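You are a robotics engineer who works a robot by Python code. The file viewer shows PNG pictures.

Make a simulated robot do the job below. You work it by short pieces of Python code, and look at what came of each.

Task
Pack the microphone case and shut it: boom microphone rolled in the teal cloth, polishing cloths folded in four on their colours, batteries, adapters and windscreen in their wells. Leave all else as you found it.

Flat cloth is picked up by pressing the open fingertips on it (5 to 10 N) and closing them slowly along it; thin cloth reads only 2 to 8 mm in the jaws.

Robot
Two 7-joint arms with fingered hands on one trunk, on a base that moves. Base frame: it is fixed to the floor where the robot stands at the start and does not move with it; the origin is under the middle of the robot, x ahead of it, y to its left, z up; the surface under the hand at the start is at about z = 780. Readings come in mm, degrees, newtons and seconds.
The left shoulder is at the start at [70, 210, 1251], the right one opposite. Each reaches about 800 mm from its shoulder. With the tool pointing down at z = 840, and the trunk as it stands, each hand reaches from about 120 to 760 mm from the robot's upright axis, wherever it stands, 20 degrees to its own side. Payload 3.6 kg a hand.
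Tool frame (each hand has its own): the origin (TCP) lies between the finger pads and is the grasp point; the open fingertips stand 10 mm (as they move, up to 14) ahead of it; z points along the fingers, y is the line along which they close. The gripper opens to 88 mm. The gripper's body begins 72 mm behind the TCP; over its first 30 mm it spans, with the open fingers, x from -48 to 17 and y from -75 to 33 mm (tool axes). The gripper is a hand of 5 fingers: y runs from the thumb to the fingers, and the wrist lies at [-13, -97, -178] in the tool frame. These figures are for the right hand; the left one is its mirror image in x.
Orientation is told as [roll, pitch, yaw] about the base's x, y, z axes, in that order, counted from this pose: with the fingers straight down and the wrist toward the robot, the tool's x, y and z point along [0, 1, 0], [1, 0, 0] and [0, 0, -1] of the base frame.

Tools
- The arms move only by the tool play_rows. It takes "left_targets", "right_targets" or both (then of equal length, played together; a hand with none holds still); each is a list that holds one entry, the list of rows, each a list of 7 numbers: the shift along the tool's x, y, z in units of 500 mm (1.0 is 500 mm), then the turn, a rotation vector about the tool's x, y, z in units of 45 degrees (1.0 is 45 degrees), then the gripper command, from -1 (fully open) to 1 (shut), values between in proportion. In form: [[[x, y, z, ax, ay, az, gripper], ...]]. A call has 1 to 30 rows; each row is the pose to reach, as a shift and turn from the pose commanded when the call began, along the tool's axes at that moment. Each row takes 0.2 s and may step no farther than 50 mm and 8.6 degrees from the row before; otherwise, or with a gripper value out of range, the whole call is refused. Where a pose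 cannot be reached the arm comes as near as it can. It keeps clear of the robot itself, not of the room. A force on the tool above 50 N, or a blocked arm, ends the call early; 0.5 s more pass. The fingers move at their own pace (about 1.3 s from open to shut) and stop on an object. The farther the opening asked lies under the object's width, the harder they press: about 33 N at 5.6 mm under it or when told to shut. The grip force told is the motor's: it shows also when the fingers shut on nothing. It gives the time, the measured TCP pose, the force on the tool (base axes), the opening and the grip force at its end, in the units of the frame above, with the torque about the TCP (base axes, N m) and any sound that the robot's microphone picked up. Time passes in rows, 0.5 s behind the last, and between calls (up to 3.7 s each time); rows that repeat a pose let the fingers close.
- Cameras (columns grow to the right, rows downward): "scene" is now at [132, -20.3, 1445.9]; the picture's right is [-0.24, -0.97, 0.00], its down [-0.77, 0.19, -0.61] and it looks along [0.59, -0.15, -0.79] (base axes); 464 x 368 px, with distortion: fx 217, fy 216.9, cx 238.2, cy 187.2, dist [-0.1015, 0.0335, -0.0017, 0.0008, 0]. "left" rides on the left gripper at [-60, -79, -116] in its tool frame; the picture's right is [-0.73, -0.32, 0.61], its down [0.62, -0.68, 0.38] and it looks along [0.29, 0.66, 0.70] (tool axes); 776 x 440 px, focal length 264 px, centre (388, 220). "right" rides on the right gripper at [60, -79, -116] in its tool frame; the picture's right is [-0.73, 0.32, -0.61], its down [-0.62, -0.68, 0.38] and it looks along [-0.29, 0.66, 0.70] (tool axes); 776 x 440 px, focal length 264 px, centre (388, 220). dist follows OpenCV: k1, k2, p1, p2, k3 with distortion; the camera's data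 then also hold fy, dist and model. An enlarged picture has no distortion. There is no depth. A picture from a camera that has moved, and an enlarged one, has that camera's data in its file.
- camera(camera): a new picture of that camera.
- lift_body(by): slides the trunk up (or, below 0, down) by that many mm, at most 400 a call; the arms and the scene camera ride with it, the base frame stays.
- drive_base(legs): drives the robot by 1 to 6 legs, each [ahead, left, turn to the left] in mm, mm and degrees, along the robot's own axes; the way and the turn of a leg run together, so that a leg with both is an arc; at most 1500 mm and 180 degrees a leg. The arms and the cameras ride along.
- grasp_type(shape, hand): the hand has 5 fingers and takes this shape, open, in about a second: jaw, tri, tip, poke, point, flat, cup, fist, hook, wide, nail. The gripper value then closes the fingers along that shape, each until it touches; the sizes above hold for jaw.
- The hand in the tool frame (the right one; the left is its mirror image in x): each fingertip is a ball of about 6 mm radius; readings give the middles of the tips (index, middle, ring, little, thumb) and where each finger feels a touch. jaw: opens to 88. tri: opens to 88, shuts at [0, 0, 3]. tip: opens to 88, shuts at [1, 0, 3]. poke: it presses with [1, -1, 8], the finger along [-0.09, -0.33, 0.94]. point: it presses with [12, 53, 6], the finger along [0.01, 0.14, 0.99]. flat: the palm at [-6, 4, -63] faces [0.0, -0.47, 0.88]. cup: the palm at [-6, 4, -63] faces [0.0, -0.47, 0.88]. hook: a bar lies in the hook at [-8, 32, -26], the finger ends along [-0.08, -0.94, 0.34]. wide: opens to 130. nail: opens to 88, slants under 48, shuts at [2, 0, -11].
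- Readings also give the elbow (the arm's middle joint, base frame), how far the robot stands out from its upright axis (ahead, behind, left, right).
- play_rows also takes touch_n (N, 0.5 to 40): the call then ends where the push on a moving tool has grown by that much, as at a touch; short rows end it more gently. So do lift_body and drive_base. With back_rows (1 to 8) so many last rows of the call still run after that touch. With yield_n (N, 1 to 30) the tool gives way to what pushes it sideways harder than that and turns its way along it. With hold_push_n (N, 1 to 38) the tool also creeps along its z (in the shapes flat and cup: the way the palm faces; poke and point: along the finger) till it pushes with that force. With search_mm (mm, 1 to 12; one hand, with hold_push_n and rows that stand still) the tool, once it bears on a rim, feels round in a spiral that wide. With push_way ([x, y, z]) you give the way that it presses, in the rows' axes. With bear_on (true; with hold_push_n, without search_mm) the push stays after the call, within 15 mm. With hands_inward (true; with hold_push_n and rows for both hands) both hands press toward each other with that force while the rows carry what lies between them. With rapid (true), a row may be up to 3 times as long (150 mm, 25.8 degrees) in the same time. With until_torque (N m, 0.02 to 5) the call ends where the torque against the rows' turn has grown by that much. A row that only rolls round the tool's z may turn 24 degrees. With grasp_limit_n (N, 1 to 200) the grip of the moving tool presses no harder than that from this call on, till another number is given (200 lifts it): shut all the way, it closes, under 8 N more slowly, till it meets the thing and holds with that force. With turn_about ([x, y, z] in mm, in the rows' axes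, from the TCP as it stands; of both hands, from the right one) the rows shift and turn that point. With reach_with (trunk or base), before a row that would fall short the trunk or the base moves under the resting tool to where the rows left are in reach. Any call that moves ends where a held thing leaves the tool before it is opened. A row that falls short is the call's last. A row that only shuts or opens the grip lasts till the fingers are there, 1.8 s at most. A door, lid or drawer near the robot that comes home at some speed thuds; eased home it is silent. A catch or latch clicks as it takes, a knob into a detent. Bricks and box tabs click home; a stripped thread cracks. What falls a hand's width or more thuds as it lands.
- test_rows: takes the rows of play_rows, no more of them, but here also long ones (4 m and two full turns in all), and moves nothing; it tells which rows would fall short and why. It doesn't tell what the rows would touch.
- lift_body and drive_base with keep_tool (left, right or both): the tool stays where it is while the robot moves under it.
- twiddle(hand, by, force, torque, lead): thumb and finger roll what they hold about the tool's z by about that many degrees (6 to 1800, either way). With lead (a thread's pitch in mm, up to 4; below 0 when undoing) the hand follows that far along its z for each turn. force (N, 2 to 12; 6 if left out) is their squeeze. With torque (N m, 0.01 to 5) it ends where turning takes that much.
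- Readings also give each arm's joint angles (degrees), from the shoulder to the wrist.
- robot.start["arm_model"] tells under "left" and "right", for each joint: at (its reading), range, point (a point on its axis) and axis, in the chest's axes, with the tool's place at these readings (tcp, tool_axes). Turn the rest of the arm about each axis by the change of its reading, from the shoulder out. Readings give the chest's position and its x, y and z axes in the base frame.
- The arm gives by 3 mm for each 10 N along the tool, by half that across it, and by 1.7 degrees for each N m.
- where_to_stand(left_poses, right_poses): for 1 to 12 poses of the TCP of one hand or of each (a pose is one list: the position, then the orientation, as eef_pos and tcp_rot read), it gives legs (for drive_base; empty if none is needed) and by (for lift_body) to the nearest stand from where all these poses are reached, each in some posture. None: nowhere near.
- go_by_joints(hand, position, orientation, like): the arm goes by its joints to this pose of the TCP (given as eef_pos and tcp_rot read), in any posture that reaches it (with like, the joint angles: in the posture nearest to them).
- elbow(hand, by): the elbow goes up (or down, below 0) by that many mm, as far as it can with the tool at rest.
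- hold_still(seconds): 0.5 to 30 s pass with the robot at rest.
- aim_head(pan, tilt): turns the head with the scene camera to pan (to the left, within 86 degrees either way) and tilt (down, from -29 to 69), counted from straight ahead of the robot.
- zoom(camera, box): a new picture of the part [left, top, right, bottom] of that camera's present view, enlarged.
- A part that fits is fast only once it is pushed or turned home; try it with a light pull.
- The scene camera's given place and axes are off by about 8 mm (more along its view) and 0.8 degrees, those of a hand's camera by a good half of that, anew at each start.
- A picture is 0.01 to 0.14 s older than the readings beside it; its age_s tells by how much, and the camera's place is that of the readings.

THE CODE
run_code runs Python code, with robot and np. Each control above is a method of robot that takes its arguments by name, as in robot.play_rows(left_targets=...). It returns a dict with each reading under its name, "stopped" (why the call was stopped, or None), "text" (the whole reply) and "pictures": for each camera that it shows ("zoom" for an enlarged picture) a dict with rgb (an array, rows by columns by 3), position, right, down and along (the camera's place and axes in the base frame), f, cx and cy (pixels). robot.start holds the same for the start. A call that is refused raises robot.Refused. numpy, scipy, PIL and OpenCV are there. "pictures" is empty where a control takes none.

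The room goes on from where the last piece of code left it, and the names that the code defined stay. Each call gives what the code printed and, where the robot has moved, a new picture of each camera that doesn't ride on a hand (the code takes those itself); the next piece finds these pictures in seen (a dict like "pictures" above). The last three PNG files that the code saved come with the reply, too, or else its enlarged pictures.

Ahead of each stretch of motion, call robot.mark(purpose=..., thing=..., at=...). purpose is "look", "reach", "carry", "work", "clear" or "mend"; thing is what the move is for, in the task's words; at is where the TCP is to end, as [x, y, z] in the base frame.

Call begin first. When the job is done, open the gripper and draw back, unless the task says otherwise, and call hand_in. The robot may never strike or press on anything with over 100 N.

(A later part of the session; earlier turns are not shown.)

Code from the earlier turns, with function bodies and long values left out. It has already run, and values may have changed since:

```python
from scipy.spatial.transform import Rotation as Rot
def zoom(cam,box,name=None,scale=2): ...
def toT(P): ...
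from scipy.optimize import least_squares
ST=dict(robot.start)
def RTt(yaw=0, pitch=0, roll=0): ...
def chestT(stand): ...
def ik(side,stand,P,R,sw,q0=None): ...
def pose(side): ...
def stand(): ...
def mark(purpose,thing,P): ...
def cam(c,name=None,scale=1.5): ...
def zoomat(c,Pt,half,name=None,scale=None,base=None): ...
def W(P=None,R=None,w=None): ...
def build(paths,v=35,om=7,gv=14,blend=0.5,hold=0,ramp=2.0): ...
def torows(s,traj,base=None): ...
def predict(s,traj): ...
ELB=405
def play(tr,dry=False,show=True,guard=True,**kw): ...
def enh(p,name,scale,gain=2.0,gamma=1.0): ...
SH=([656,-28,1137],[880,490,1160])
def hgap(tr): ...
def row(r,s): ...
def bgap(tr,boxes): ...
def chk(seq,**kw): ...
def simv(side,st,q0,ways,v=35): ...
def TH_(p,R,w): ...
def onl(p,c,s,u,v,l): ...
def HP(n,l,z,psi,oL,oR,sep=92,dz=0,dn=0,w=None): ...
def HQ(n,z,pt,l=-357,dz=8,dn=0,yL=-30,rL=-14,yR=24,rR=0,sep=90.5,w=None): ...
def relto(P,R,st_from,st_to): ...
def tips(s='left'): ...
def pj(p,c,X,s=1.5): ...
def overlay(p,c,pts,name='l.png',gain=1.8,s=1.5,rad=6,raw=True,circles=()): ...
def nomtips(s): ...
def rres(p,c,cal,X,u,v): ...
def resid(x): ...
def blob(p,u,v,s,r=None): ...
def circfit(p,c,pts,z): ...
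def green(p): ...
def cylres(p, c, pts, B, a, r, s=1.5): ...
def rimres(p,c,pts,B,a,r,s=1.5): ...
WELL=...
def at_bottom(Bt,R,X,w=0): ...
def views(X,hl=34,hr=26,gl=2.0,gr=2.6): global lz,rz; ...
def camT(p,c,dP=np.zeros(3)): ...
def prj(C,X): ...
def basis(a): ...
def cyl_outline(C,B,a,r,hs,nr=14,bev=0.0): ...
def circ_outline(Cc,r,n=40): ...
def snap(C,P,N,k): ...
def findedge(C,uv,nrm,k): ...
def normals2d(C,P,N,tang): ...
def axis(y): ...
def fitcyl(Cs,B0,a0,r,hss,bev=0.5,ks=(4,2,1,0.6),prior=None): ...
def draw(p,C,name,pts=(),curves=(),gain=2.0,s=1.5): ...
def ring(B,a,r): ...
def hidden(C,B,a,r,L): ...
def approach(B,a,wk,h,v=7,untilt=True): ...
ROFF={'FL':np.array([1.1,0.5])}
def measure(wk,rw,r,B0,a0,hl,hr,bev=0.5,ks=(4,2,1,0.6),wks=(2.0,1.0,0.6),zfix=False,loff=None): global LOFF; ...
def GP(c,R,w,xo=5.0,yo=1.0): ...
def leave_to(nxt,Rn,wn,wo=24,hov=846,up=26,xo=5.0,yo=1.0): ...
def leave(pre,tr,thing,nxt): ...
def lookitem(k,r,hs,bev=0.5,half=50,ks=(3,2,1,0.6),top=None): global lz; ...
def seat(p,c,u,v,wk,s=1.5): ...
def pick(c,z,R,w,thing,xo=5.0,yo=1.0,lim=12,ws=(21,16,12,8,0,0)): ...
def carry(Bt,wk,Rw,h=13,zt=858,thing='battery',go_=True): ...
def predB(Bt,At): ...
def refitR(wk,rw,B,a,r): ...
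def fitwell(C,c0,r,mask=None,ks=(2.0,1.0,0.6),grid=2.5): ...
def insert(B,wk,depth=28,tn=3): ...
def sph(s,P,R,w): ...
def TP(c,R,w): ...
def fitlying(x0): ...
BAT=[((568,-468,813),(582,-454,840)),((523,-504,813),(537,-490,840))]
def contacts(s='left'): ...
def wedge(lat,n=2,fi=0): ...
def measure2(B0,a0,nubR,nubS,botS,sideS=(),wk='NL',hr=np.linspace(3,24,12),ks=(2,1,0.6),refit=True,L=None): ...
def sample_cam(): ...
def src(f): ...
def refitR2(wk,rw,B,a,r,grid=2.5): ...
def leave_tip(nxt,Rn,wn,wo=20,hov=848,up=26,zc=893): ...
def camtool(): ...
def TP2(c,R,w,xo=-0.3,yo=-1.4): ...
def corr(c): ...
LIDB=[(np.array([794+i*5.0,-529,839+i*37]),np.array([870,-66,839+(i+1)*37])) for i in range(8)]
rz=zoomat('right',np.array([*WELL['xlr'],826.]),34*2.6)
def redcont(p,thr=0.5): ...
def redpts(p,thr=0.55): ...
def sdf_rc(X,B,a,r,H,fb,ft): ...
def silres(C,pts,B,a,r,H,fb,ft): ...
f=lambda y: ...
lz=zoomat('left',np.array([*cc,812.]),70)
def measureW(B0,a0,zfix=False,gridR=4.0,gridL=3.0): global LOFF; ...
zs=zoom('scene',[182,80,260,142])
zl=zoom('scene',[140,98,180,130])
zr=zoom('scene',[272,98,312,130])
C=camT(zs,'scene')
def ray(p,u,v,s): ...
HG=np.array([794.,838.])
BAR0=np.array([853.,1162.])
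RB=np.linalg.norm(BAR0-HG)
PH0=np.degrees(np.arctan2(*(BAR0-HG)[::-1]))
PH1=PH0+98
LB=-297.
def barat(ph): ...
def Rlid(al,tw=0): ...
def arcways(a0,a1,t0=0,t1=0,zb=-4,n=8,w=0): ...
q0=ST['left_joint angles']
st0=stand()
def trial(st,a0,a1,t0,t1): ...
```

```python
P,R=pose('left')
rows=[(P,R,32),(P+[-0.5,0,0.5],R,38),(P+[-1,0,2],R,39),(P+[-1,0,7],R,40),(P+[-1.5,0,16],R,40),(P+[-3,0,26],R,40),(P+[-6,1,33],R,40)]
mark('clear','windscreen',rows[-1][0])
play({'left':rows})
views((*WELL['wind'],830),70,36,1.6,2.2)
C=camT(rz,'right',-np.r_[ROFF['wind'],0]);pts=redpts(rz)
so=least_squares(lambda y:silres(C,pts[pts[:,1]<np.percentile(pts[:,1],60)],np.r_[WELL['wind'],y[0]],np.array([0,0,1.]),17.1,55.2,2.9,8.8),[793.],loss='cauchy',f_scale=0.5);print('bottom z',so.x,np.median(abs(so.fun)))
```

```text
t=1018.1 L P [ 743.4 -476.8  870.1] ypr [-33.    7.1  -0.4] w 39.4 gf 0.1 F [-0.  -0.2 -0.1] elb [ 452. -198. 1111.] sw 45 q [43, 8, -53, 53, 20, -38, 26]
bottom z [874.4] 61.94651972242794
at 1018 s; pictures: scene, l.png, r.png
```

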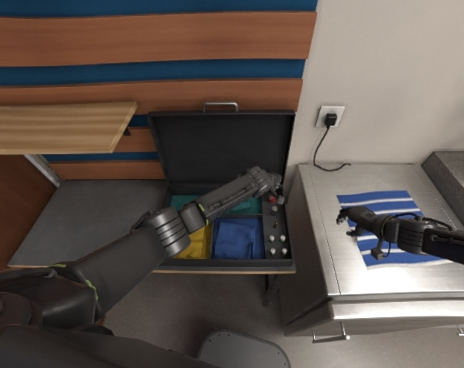

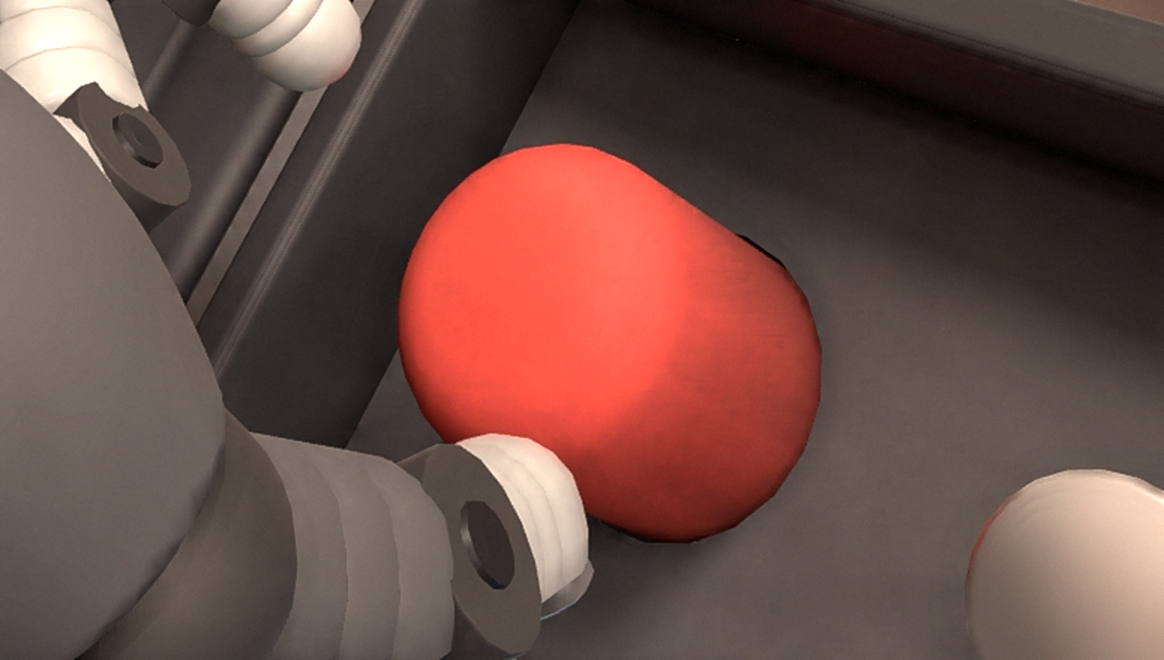

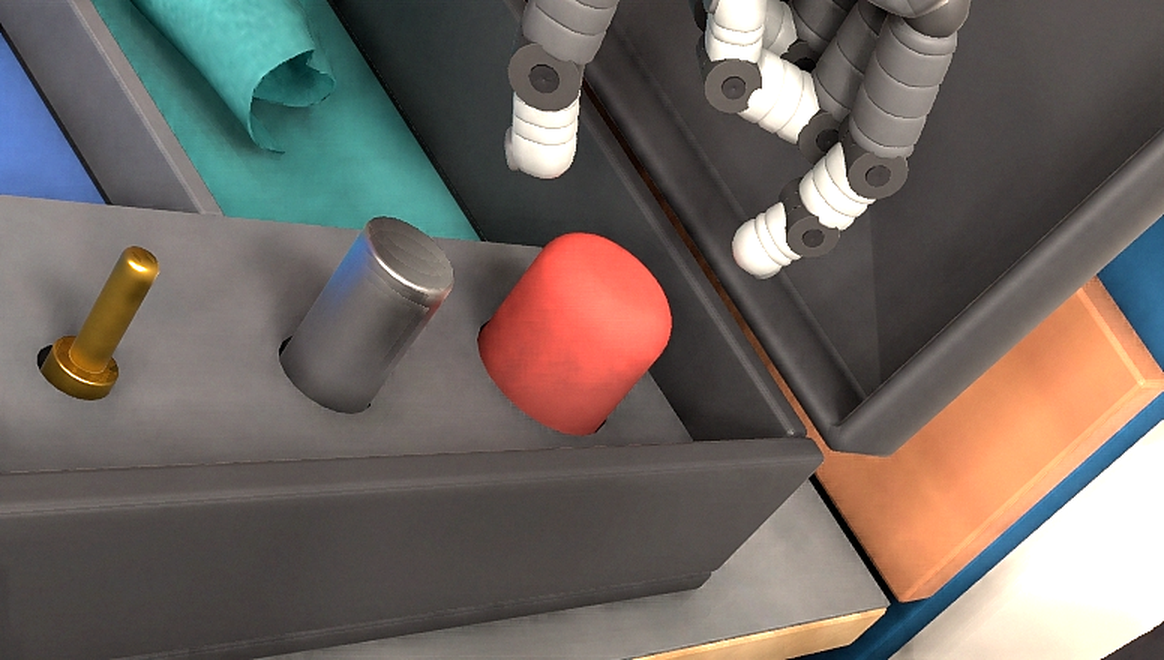

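```python
C=camT(lz,'left');pts=redpts(lz);pts=pts[pts[:,0]<400]
so=least_squares(lambda y:np.r_[silres(C,pts,y[:3],np.array([0,0,1.]),17.1,55.2,2.9,8.8),(y[:2]-np.array(WELL['wind'])-[-0.5,-1])*3],np.r_[WELL['wind'],793.],loss='cauchy',f_scale=0.5);print('bottom',so.x.round(1),np.median(abs(so.fun)))
P,R=pose('left')
R0=Rlid(38);G0=barat(PH0)-R0@np.array([0,0,-4.]);PG=G0-R0[:,2]*50
Rm=Rot.from_rotvec(0.25*Rot.from_matrix(R0@R.T).as_rotvec()).as_matrix()@R
Rm2=Rot.from_rotvec(0.85*Rot.from_matrix(R0@R.T).as_rotvec()).as_matrix()@R
tr=build({'left':[W((715,-455,935),Rm,34),W((755,-325,1160),Rm2,20),W(PG,R0,18)]},v=30,hold=1,blend=0.8,ramp=3)
chk(tr);print(bgap(tr,LIDB),bgap(tr,BAT),bgap(tr,[SH]));print([p.round().tolist() for p,_,_ in tr['left']])
test=tr['left'][2::3]+[tr['left'][-1]]+arcways(38,32,n=14,w=10)
t=robot.test_rows(left_targets=[torows('left',test)]);print(len(test),t['text'][:900])
```

```text
bottom [ 747.6 -479.1  791.3] 0.04487115832956157
n 18 hgap (145, 0, (15, 5))
  left err 0.0 elb [ 441.  -71. 1112.   40.] q [ 35.  28. -31. 104. -25. -59.  57.] qmin [ 29.   9. -53.  57. -25. -65.  28.] qmax [ 42.  29. -31. 113.  18. -40.  57.]
{'left': (14.0, 0.0, 1.0, 7.0)} {'left': (25.8, 0.0, 5.0, 4.0)} {'left': (211.7, 16.0, 0.0, 14.0)}
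[[741.0, -475.0, 876.0], [735.0, -470.0, 890.0], [727.0, -463.0, 910.0], [720.0, -453.0, 934.0], [720.0, -441.0, 960.0], [724.0, -426.0, 985.0], [728.0, -412.0, 1010.0], [733.0, -397.0, 1035.0], [737.0, -383.0, 1060.0], [742.0, -368.0, 1085.0], [746.0, -354.0, 1110.0], [752.0, -339.0, 1135.0], [762.0, -326.0, 1156.0], [780.0, -314.0, 1171.0], [798.0, -306.0, 1181.0], [811.0, -300.0, 1188.0], [817.0, -297.0, 1190.0], [817.0, -297.0, 1190.0]]
21 every row is in reach
left fingertips at the last pose, as now bent (base frame): [[364.0, -436.0, 870.0], [317.0, -413.0, 868.0], [314.0, -397.0, 869.0], [313.0, -387.0, 872.0], [337.0, -427.0, 826.0]]
at 1018 s; pictures: scene
```

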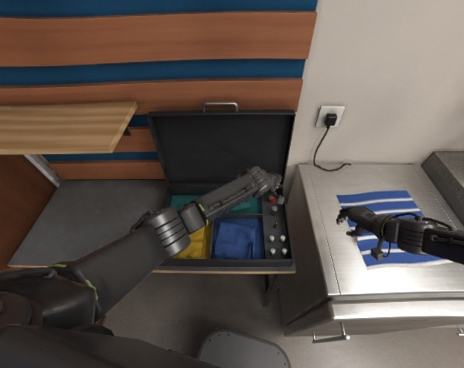

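```python
mark('reach','case lid handle',tr['left'][-1][0])
play(tr)
lz=zoomat('left',barat(PH0),75);enh(lz,'l.png',1.5,1.6)
zc=zoom('scene',[150,175,305,275]);enh(zc,'s.png',2.4,2.0)
rz=zoom('right',[0,0,400,227]);enh(rz,'r.png',1.5,2.0)
```

```text
t=1022.0 L P [ 817.2 -295.3 1192. ] ypr [ 0.2 51.6 -0.3] w 18.6 gf 0.1 F [ 0.2 -0.8  0. ] elb [ 437.  -81. 1107.] sw 39 q [34, 28, -29, 104, -25, -58, 56]
at 1022 s; pictures: scene, l.png, s.png, r.png
```

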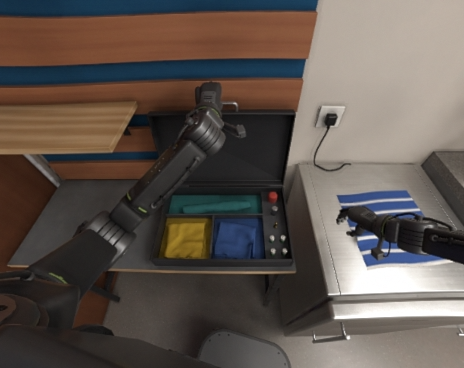

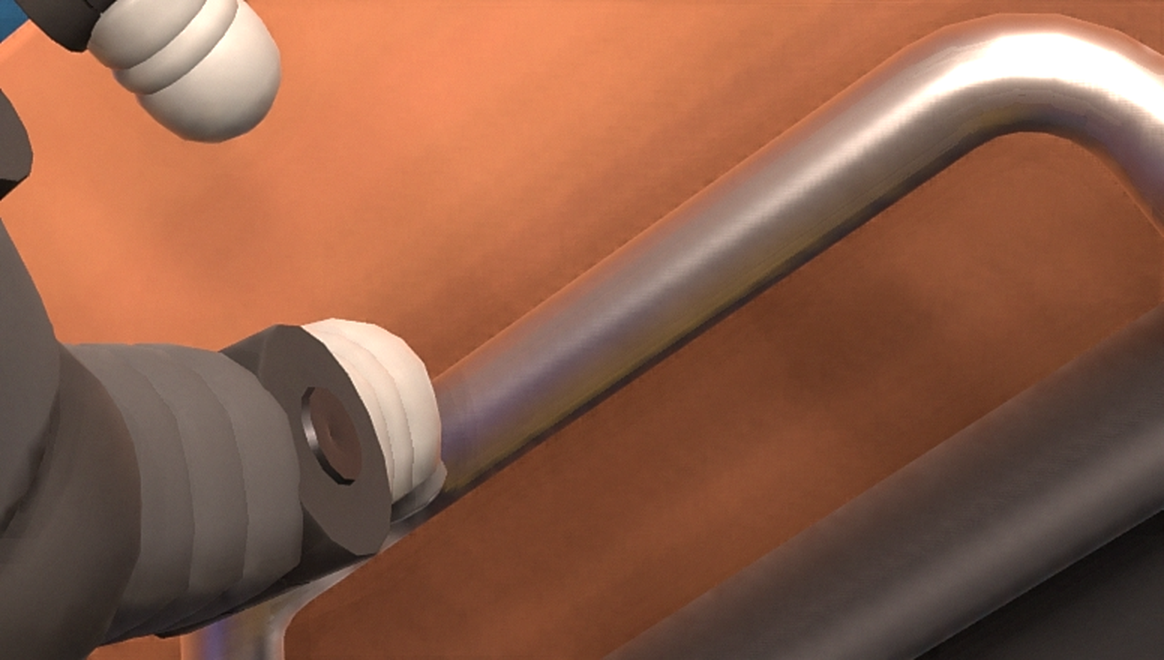

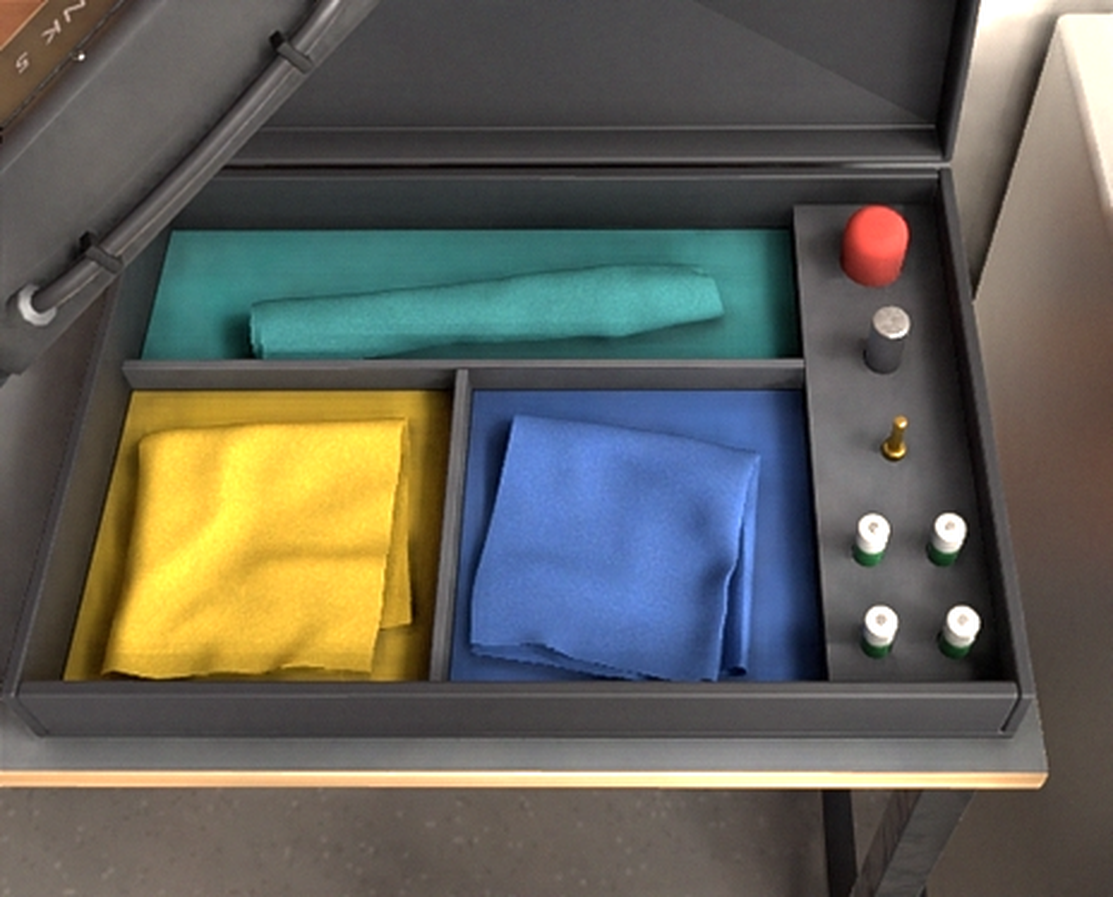

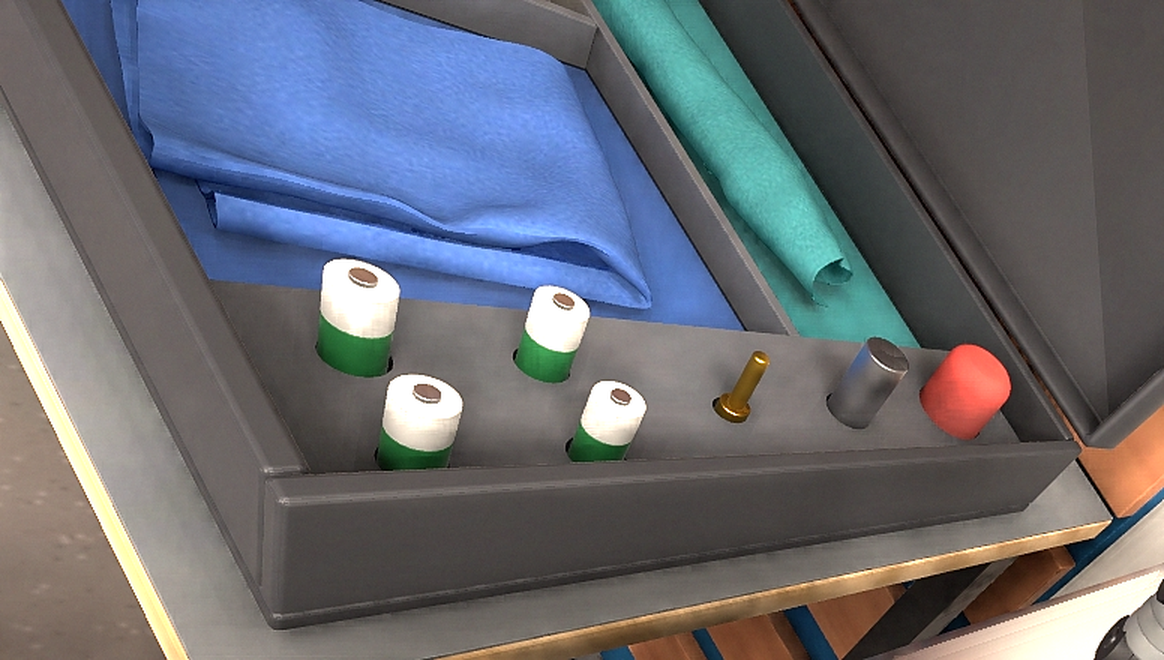

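```python
CL=camT(lz,'left');CS=camT(zs,'scene')
def rayC(C,u,v,s):
    d=C['M'].T@np.array([(u/s-C['cx'])/C['f'],(v/s-C['cy'])/C['f'],1]);return d/np.linalg.norm(d)
def line2(C,u,v,s):
    d=rayC(C,u,v,s);d2=d[[0,2]]/np.linalg.norm(d[[0,2]]);n2=np.array([-d2[1],d2[0]]);return n2,n2@C['O'][[0,2]]
obs=[(CL,500,338,1.5,1),(CL,800,123,1.5,1),(CL,520,455,1.5,-1),(CL,850,232,1.5,-1),(CS,548,321,2.4,1),(CS,548,369,2.4,-1)]
A=[];b_=[]
for C,u,v,s,sg in obs:
    n2,k=line2(C,u,v,s);A.append(np.r_[n2,sg]);b_.append(k)
x,res,_,_=np.linalg.lstsq(np.array(A),np.array(b_),rcond=None);print('bar n,z,r',x.round(2),(np.array(A)@x-b_).round(2),camtool(),CL['O'].round(1))
lz2=zoomat('left',barat(PH0)+[0,-10,-10],150);C2=camT(lz2,'left')
def seg(a,b): return np.linspace(a,b,2)
bn,bz=x[:2]
cur=[(seg([bn,-247,bz],[bn,-347,bz]),(255,255,0)),(seg([bn,-247,bz],[bn-3.6,-247,bz-25.7]),(255,255,0)),(seg([bn,-347,bz],[bn-3.6,-347,bz-25.7]),(255,255,0)),(seg([835,-200,1137],[835,-400,1137]),(0,255,255)),(seg([865,-200,1133],[865,-400,1133]),(0,255,0))]
draw(lz2,C2,'l.png',[],cur,1.6)
```

```text
bar n,z,r [ 858.1 1159.5    4.8] [ 0.1 -0.1 -0.   0.1  0.  -0. ] [ -62.4  -75.2 -116.4] [ 679.2 -357.6 1205.5]
at 1022 s; pictures: l.png
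```

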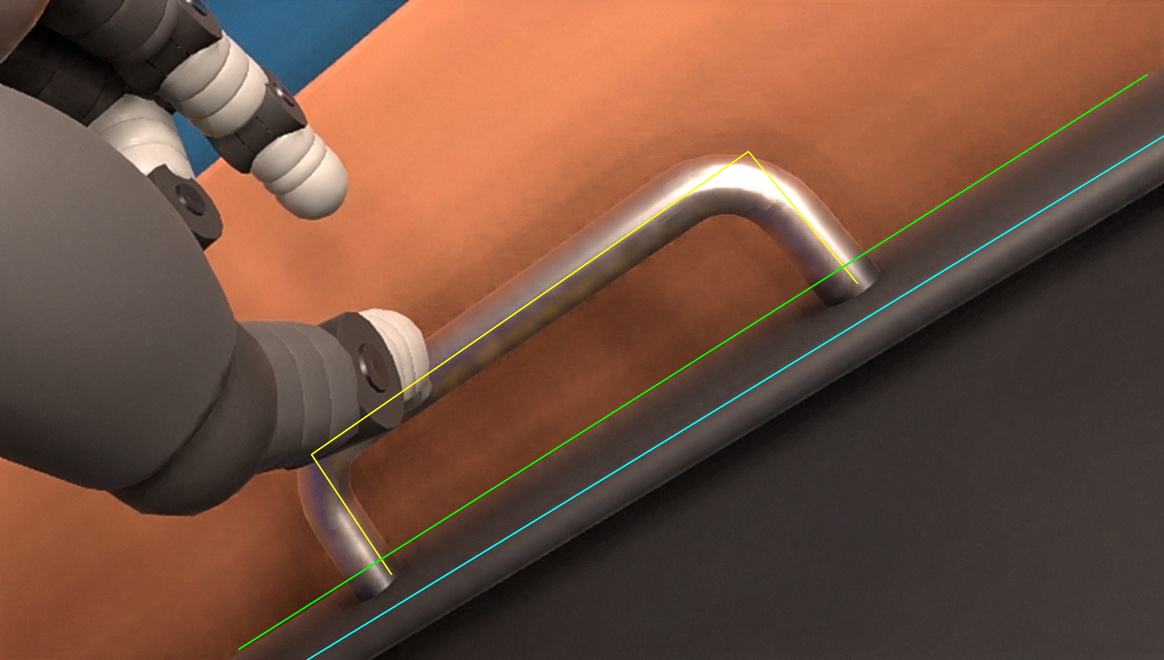

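```python
print(C2['O'].round(1),CL['O'].round(1),pose('left')[0].round(1))
draw(lz,CL,'a.png',[],cur,1.6)
lz3=zoomat('left',np.array([856,-300,1148.]),100);C3=camT(lz3,'left');print(C3['O'].round(1));enh(lz3,'l.png',1.5,1.8)
```

```text
[ 679.2 -357.6 1205.5] [ 679.2 -357.6 1205.5] [ 817.2 -295.3 1192. ]
[ 679.2 -357.6 1205.5]
at 1022 s; pictures: a.png, l.png
```

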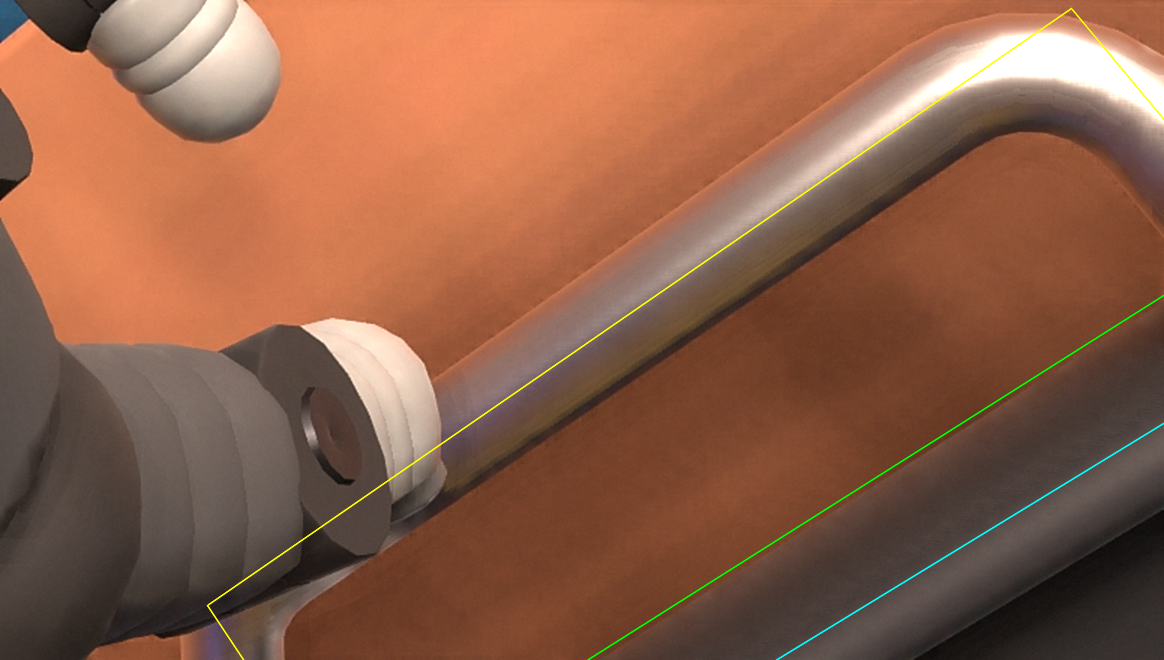

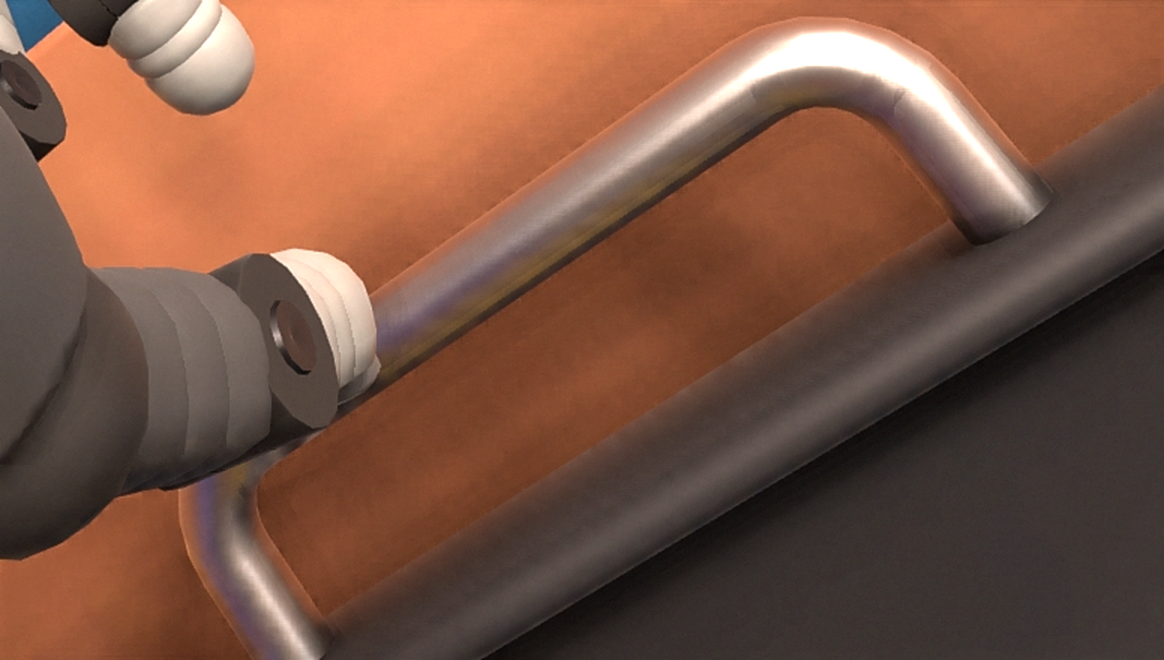

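```python
def onn(C,u,v,s,n):
    d=rayC(C,u,v,s);return C['O']+d*(n-C['O'][0])/d[0]
for n in (848,852,856,860):
    a_=[onn(C3,u,v,1.5,n) for u,v in ((1000,135),(930,185),(228,618),(300,590))];s_=[onn(CS,u,420,2.4,n) for u in (801,757,298,339)]
    f_=lambda q:((q[0][1]+q[1][1])/2,(q[2][1]+q[3][1])/2)
    print(n,np.round(f_(a_),1),np.diff(f_(a_)).round(1),np.round(f_(s_),1),np.diff(f_(s_)).round(1),[q[2].round() for q in a_])
# wall: slat upper edge seen in left (lz2) and scene
A=[];b_=[]
for C,u,v,s in ((C2,400,8,1.5),(C2,200,170,1.5),(CS,548,22,2.4)):
    n2,k=line2(C,u,v,s);A.append(n2);b_.append(k)
print('slat top edge',np.linalg.lstsq(np.array(A),np.array(b_),rcond=None)[0])
rh=zoomat('right',np.array([800,-520,845.]),45);enh(rh,'r.png',1.5,2.4)
CR=camT(rh,'right');print(CR['O'])
```

```text
848 [-346.5 -248.7] [97.8] [-346.6 -247.7] [99.] [np.float64(1144.0), np.float64(1143.0), np.float64(1145.0), np.float64(1143.0)]
852 [-346.2 -246.1] [100.1] [-346.6 -246.9] [99.6] [np.float64(1142.0), np.float64(1142.0), np.float64(1144.0), np.float64(1142.0)]
856 [-346.  -243.5] [102.5] [-346.5 -246.1] [100.3] [np.float64(1141.0), np.float64(1140.0), np.float64(1142.0), np.float64(1140.0)]
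860 [-345.7 -240.9] [104.8] [-346.4 -245.4] [101.] [np.float64(1139.0), np.float64(1139.0), np.float64(1141.0), np.float64(1139.0)]
slat top edge [ 882.2 1216.4]
[ 451.3 -664.5 1035.4]
at 1022 s; pictures: r.png
```

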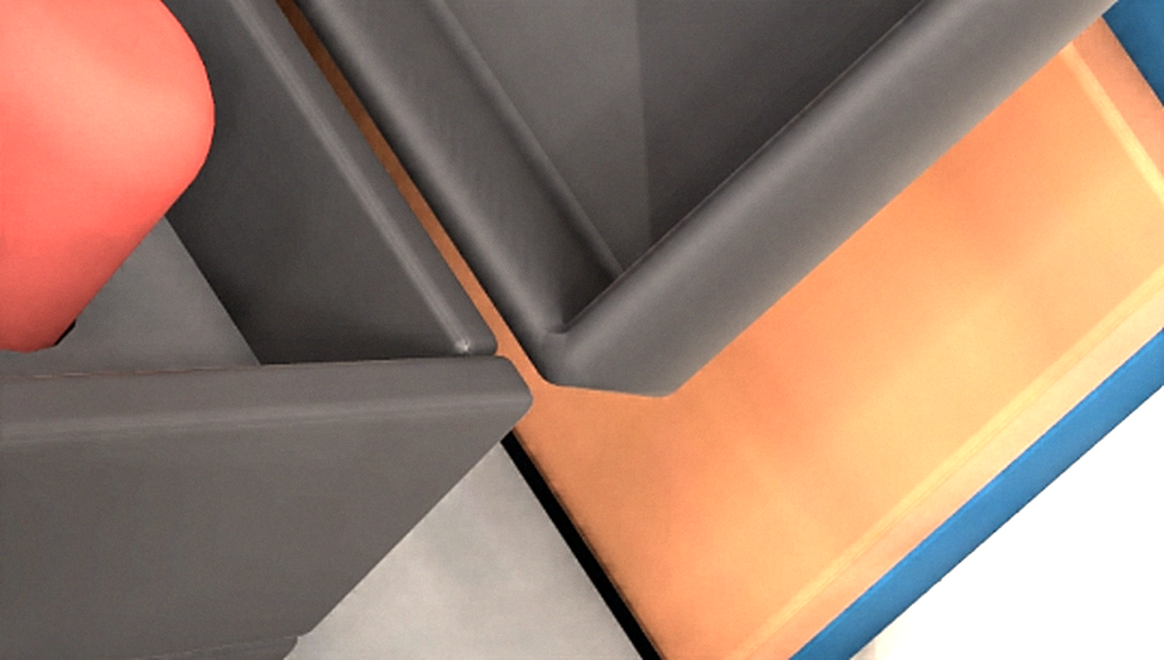

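```python
def onl(C,u,v,s,l):
    d=rayC(C,u,v,s);return C['O']+d*(l-C['O'][1])/d[1]
CR=camT(rh,'right',-np.r_[ROFF['wind'],0])
for nm,(u,v) in dict(case=(532,400),caseb=(300,638),lid=(548,382),lidback=(668,397),lidb2=(1105,15),lidf=(960,20)).items(): print(nm,onl(CR,u,v,1.5,-529).round(1))
rf=zoomat('right',np.array([495,-525,815.]),40);enh(rf,'r.png',1.5,2.4);CF=camT(rf,'right',-np.r_[ROFF['wind'],0])
pts=[np.array([492,-529,838.]),np.array([492,-529,780.2]),np.array([503,-519,838.])]
print(prj(CF,np.array(pts))*1.5)
```

```text
case [ 782.6 -529.   844.9]
caseb [ 782.9 -529.   798.9]
lid [ 782.3 -529.   848.2]
lidback [ 812.7 -529.   843.8]
lidb2 [ 823.7 -529.   911.6]
lidf [ 793.6 -529.   908.4]
[[531.1 116.4]
 [516.3 790. ]
 [798.2 -96. ]]
at 1022 s; pictures: r.png
```

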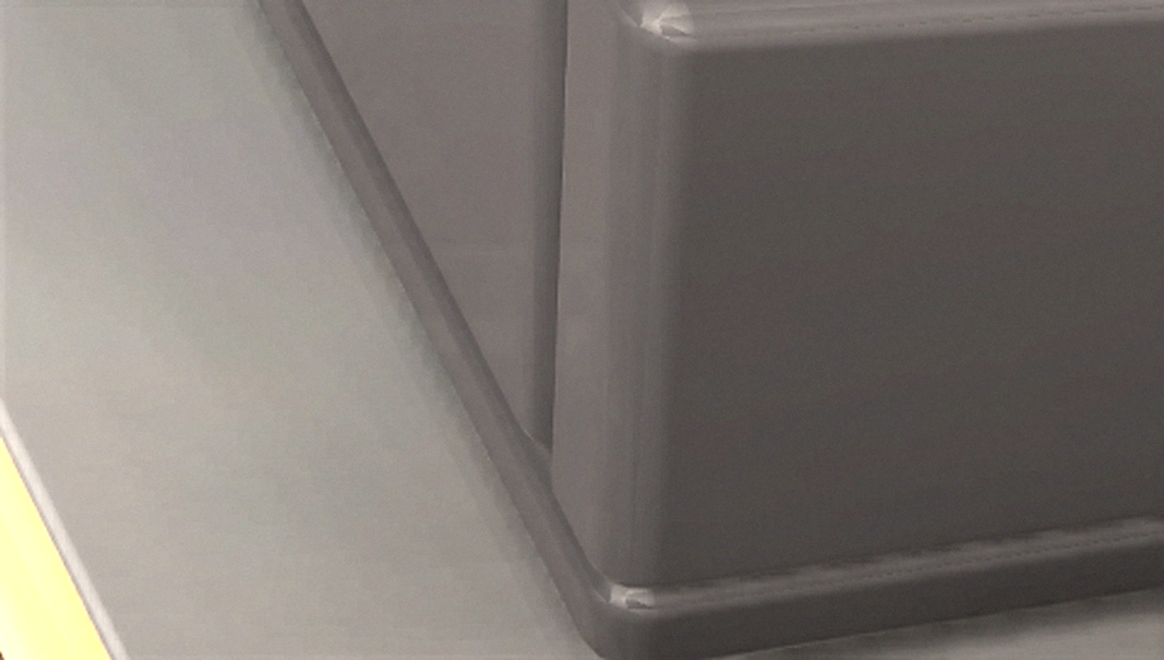

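```python
HG=np.array([794.5,839.5]);BAR0=np.array([855.5,1160.2]);RB=np.linalg.norm(BAR0-HG);PH0=np.degrees(np.arctan2(*(BAR0-HG)[::-1]));PH1=PH0+98;LB=-296.
P,R=pose('left')
G0=barat(PH0)-R@np.array([0,-1.5,-3.5]);print(R.T@(G0-P))
tr=build({'left':[W(G0-R[:,2]*22,R,18),W(G0,R,18)]},v=[12,6],hold=1)
mark('reach','case lid handle',G0)
play(tr,touch_n=3)
lz=zoomat('left',barat(PH0),70);enh(lz,'l.png',1.5,1.6)
print(ST['left_fingertips'],ST.get('left_touch'))
```

```text
[-0.6  0.4 53.3]
 t=1024.8 L P [ 859.3 -296.2 1157.8] ypr [ 0.2 51.6 -0.5] w 18.6 gf 0.1 F [ 0.3 -0.2 -0.4] elb [ 442.  -99. 1111.] sw 37 q [36, 24, -29, 91, -29, -49, 60]
[[-1.0, 13.9, 2.8], [7.2, -3.1, -39.4], [21.1, -6.2, -45.6], [30.6, -6.8, -52.0], [0.0, -16.3, 3.2]] None
at 1025 s; pictures: scene, l.png
```

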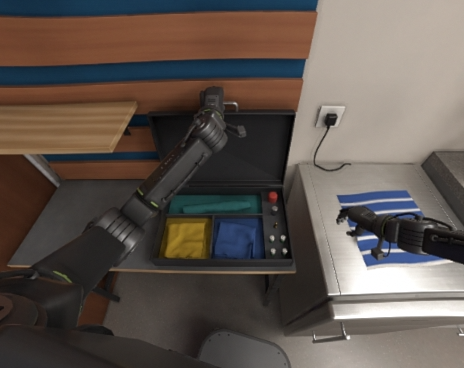

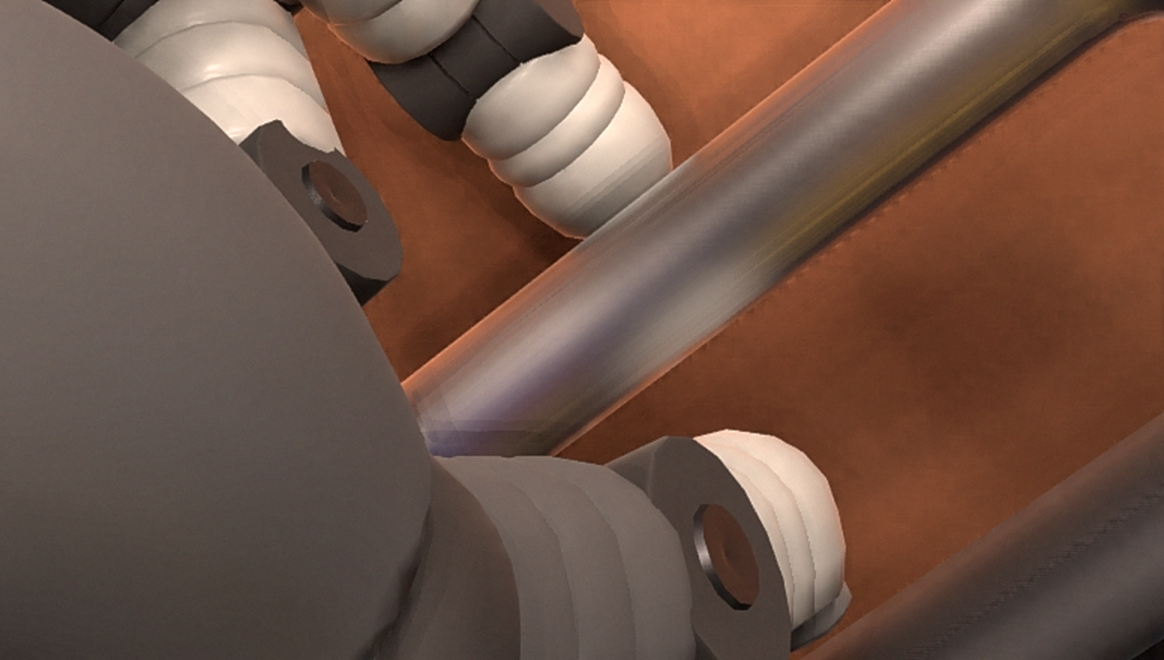

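```python
P,R=pose('left')
r=play({'left':[(P,R,w) for w in (14,10,6,2,0,0,0)]},grasp_limit_n=10)
print(ST['left_fingertips'],r.get('left_touch'))
lz=zoomat('left',barat(PH0),70);enh(lz,'l.png',1.5,1.6)
```

```text
extra {'left_mean force': [-0.42, 0.28, -0.07], 'right_mean force': [-0.14, -0.11, -0.09]}
 t=1027.8 L P [ 860.1 -295.2 1157.6] ypr [ 0.2 52.  -0.3] w 9.5 gf 10.1 F [-0.2  0.5 -0.5] elb [ 442. -101. 1109.] sw 37 q [36, 24, -29, 91, -30, -48, 60]
   touch left [[-1.5, 2.1, -1.2], None, None, None, [-0.2, -5.2, -2.2]]
[[-1.1, 5.2, 2.4], [7.6, -2.9, -49.4], [20.3, -3.8, -54.8], [31.0, -4.9, -58.9], [0.5, -9.0, 2.6]] [[-1.5, 2.1, -1.2], None, None, None, [-0.2, -5.2, -2.2]]
at 1028 s; pictures: scene, l.png
```

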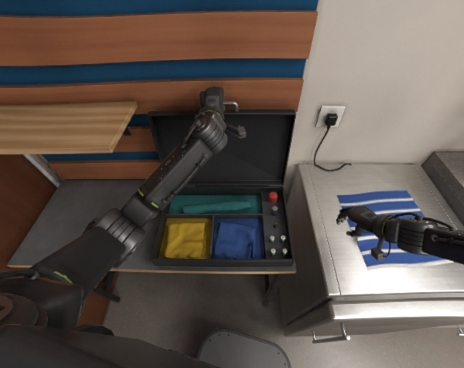

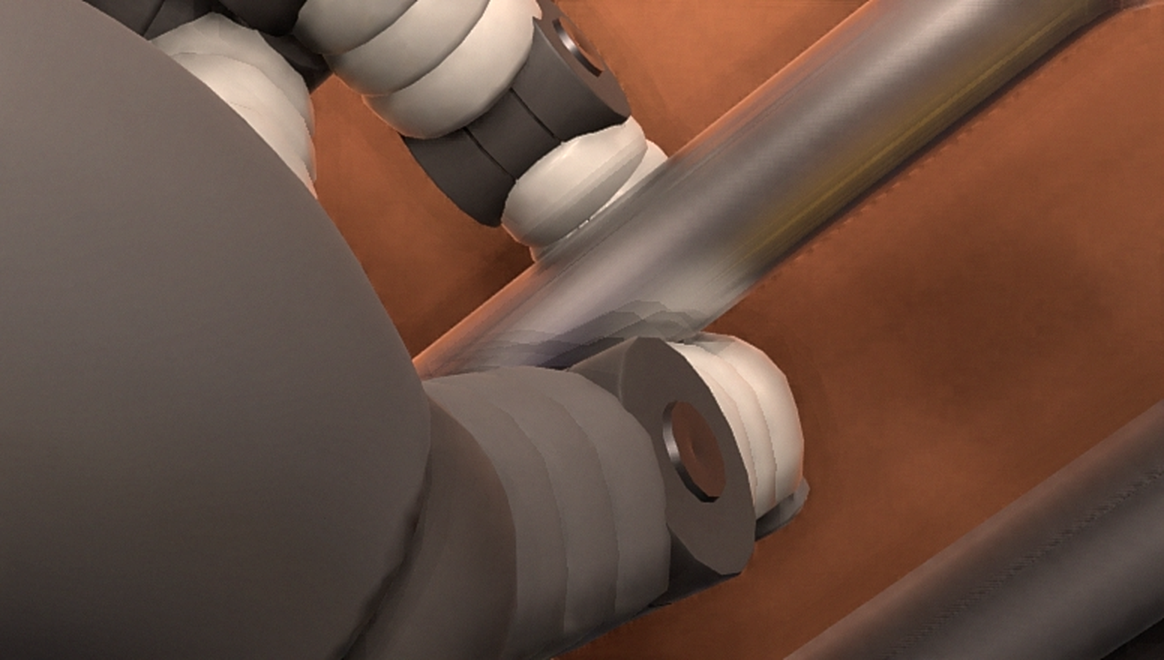

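```python
bt=np.array([0,-1.5,-4.7])
def arcrows(ph_b,al_b,step=22,ramp=3.0,dr=0,hold=1):
    P,R=pose('left');b=P+R@bt;v=b[[0,2]]-HG;r0=np.linalg.norm(v);ph_a=np.degrees(np.arctan2(v[1],v[0]))%360
    L=abs(np.radians(ph_b-ph_a))*r0;tot=L/step;rp=min(ramp,tot);N=int(np.ceil(tot+rp));tt=np.linspace(0,N,N*20+1)
    vel=np.minimum(1,np.minimum(tt,N-tt)/rp)+1e-6;ss=np.r_[0,np.cumsum((vel[1:]+vel[:-1])/2)];ss=(ss/ss[-1])[20::20]
    al_a=np.degrees(np.arcsin(-R[2,2]));o=[]
    for s in ss:
        Rr=Rot.from_euler('y',(al_b-al_a)*s,degrees=True).as_matrix()@R;ph=np.radians(ph_a+(ph_b-ph_a)*s);rr=r0+dr*s
        o.append((np.array([HG[0]+rr*np.cos(ph),b[1],HG[1]+rr*np.sin(ph)])-Rr@bt,Rr,0))
    print('from',ph_a.round(1),'r',r0.round(1),'rows',N,'al',al_a.round(1))
    return {'left':o+o[-1:]*hold}
tr=arcrows(PH0+36,34,step=20,hold=2)
mark('work','case lid',tr['left'][-1][0])
r=play(tr)
print(ST['left_fingertips'],r.get('left_touch'),toT(r['left_mean force']) if 'left_mean force' in r else '')
P,R=pose('left');lz=zoomat('left',P+R@bt,70);enh(lz,'l.png',1.5,1.6)
```

```text
from 79.2 r 325.6 rows 14 al 38.0
  extra {'left_mean force': [3.62, -0.26, -8.97], 'right_mean force': [0.03, 0.12, -0.05]}
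 t=1031.5 L P [ 660.  -294.6 1133. ] ypr [-0.1 55.8 -0.1] w 9.4 gf 10.1 F [ 3.1  1.1 -9.7] elb [ 319.  -38. 1057.] sw 35 q [7, 30, -34, 130, -50, -65, 64]
   touch left [[-2.4, 1.1, -1.3], None, None, None, [-0.3, -7.3, -1.8]]
[[-2.3, 4.2, 0.9], [7.6, -2.9, -49.4], [20.3, -3.8, -54.8], [31.0, -4.9, -58.9], [-1.0, -9.8, 2.2]] [[-2.4, 1.1, -1.3], None, None, None, [-0.3, -7.3, -1.8]] [ 3.5  0.9 -9. ]
at 1032 s; pictures: scene, l.png
```

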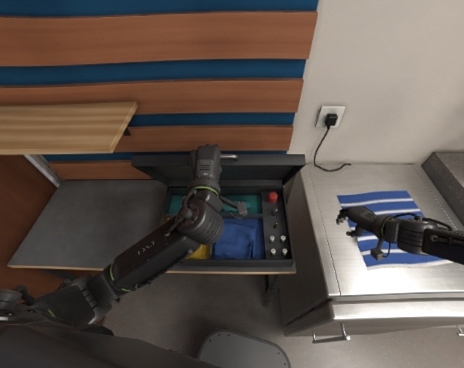

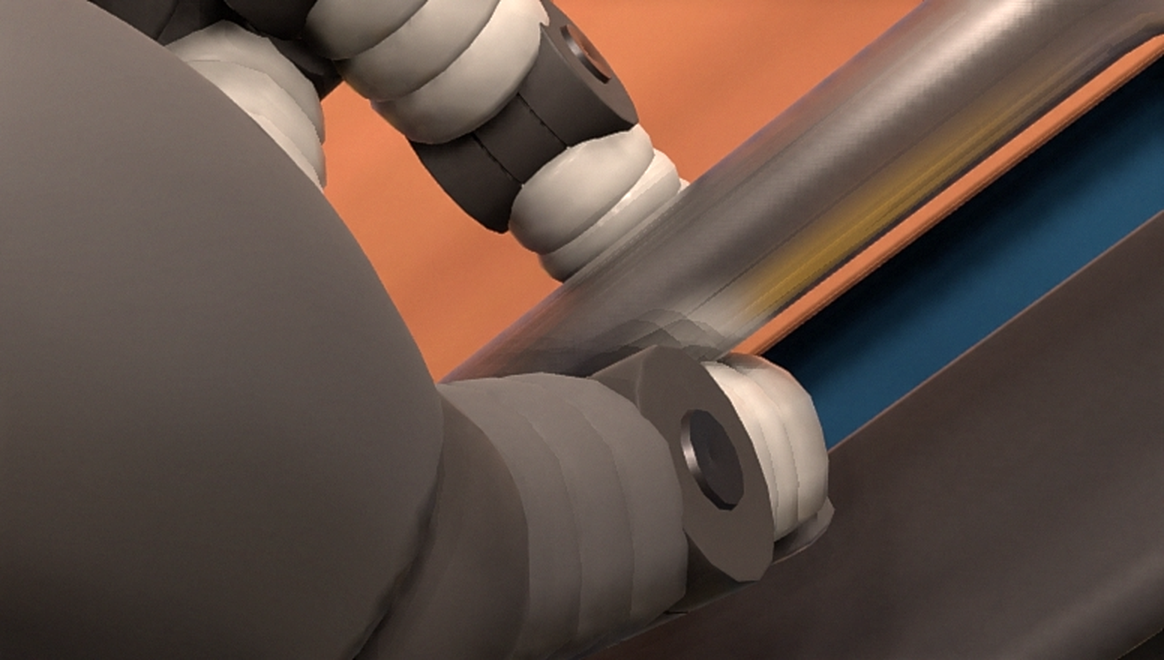

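```python
def arcrows2(ph_b,al_b,step=22,ramp=3.0,dr0=0,dr=0,hold=1):
    tr=arcrows(ph_b,al_b,step,ramp,dr,hold);o=[]
    for i,(p,R_,w) in enumerate(tr['left']):
        b=p+R_@bt;u=np.array([b[0]-HG[0],0,b[2]-HG[1]]);u/=np.linalg.norm(u);o.append((p+u*dr0*min(1,(i+1)/3),R_,w))
    return {'left':o}
tr=arcrows2(PH0+76,33,step=20,dr0=-2.5,dr=-1.5,hold=2)
chk(tr);t=play(tr,dry=True)
mark('work','case lid',tr['left'][-1][0])
r=play(tr)
def lidstate(r):
    P,R=pose('left');b=P+R@bt;v=b[[0,2]]-HG;u=v/np.linalg.norm(v);F=toT(r.get('left_mean force',r['left_wrist_force']))[[0,2]]
    print('phi',(np.degrees(np.arctan2(v[1],v[0]))%360).round(1),'r',np.linalg.norm(v).round(1),'bar',b.round(1),'Frad',(F@u).round(1),'Ftan',(F@[-u[1],u[0]]).round(1),ST['left_fingertips'][0],ST['left_fingertips'][4],r.get('left_touch'))
lidstate(r)
P,R=pose('left');lz=zoomat('left',P+R@bt,70);enh(lz,'l.png',1.5,1.6)
pr_=cam('right');enh(pr_,'r.png',1.5,2.0)
```

```text
from 115.3 r 326.1 rows 15 al 34.2
n 17 hgap (256, 7, (15, 15))
  left err 0.0 elb [ 202.   -7. 1055.   11.] q [-18.  30. -49. 117. -93. -70.  99.] qmin [-18.  30. -49. 117. -93. -70.  64.] qmax [  6.  31. -34. 133. -50. -65.  99.]
17 rows; reach ok
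  left elbow l range -32.0 -4.0 end elb [ 202.   -7. 1055.] sw 11.0 maxerr 0.0 q [-18.  30. -49. 117. -93. -70.  99.]
  extra {'left_mean force': [4.59, -0.81, -4.44], 'right_mean force': [-0.21, 0.44, -0.32]}
 t=1035.2 L P [ 507.2 -296.3  975.1] ypr [ 0.2 57.2 -0.5] w 6.7 gf 10.7 F [ 4.4  0.2 -3.3] elb [ 191.  -17. 1054.] sw 8 q [-20, 28, -46, 117, -94, -67, 99]
   touch left [[-2.0, 3.9, -3.2], None, None, None, [-1.4, -4.2, -4.2]]
phi 154.9 r 322.6 bar [ 502.4 -296.3  976.4] Frad -6.1 Ftan 2.1 [-0.6, 4.8, 1.2] [0.3, -5.6, 2.8] [[-2.0, 3.9, -3.2], None, None, None, [-1.4, -4.2, -4.2]]
at 1035 s; pictures: scene, l.png, r.png
```

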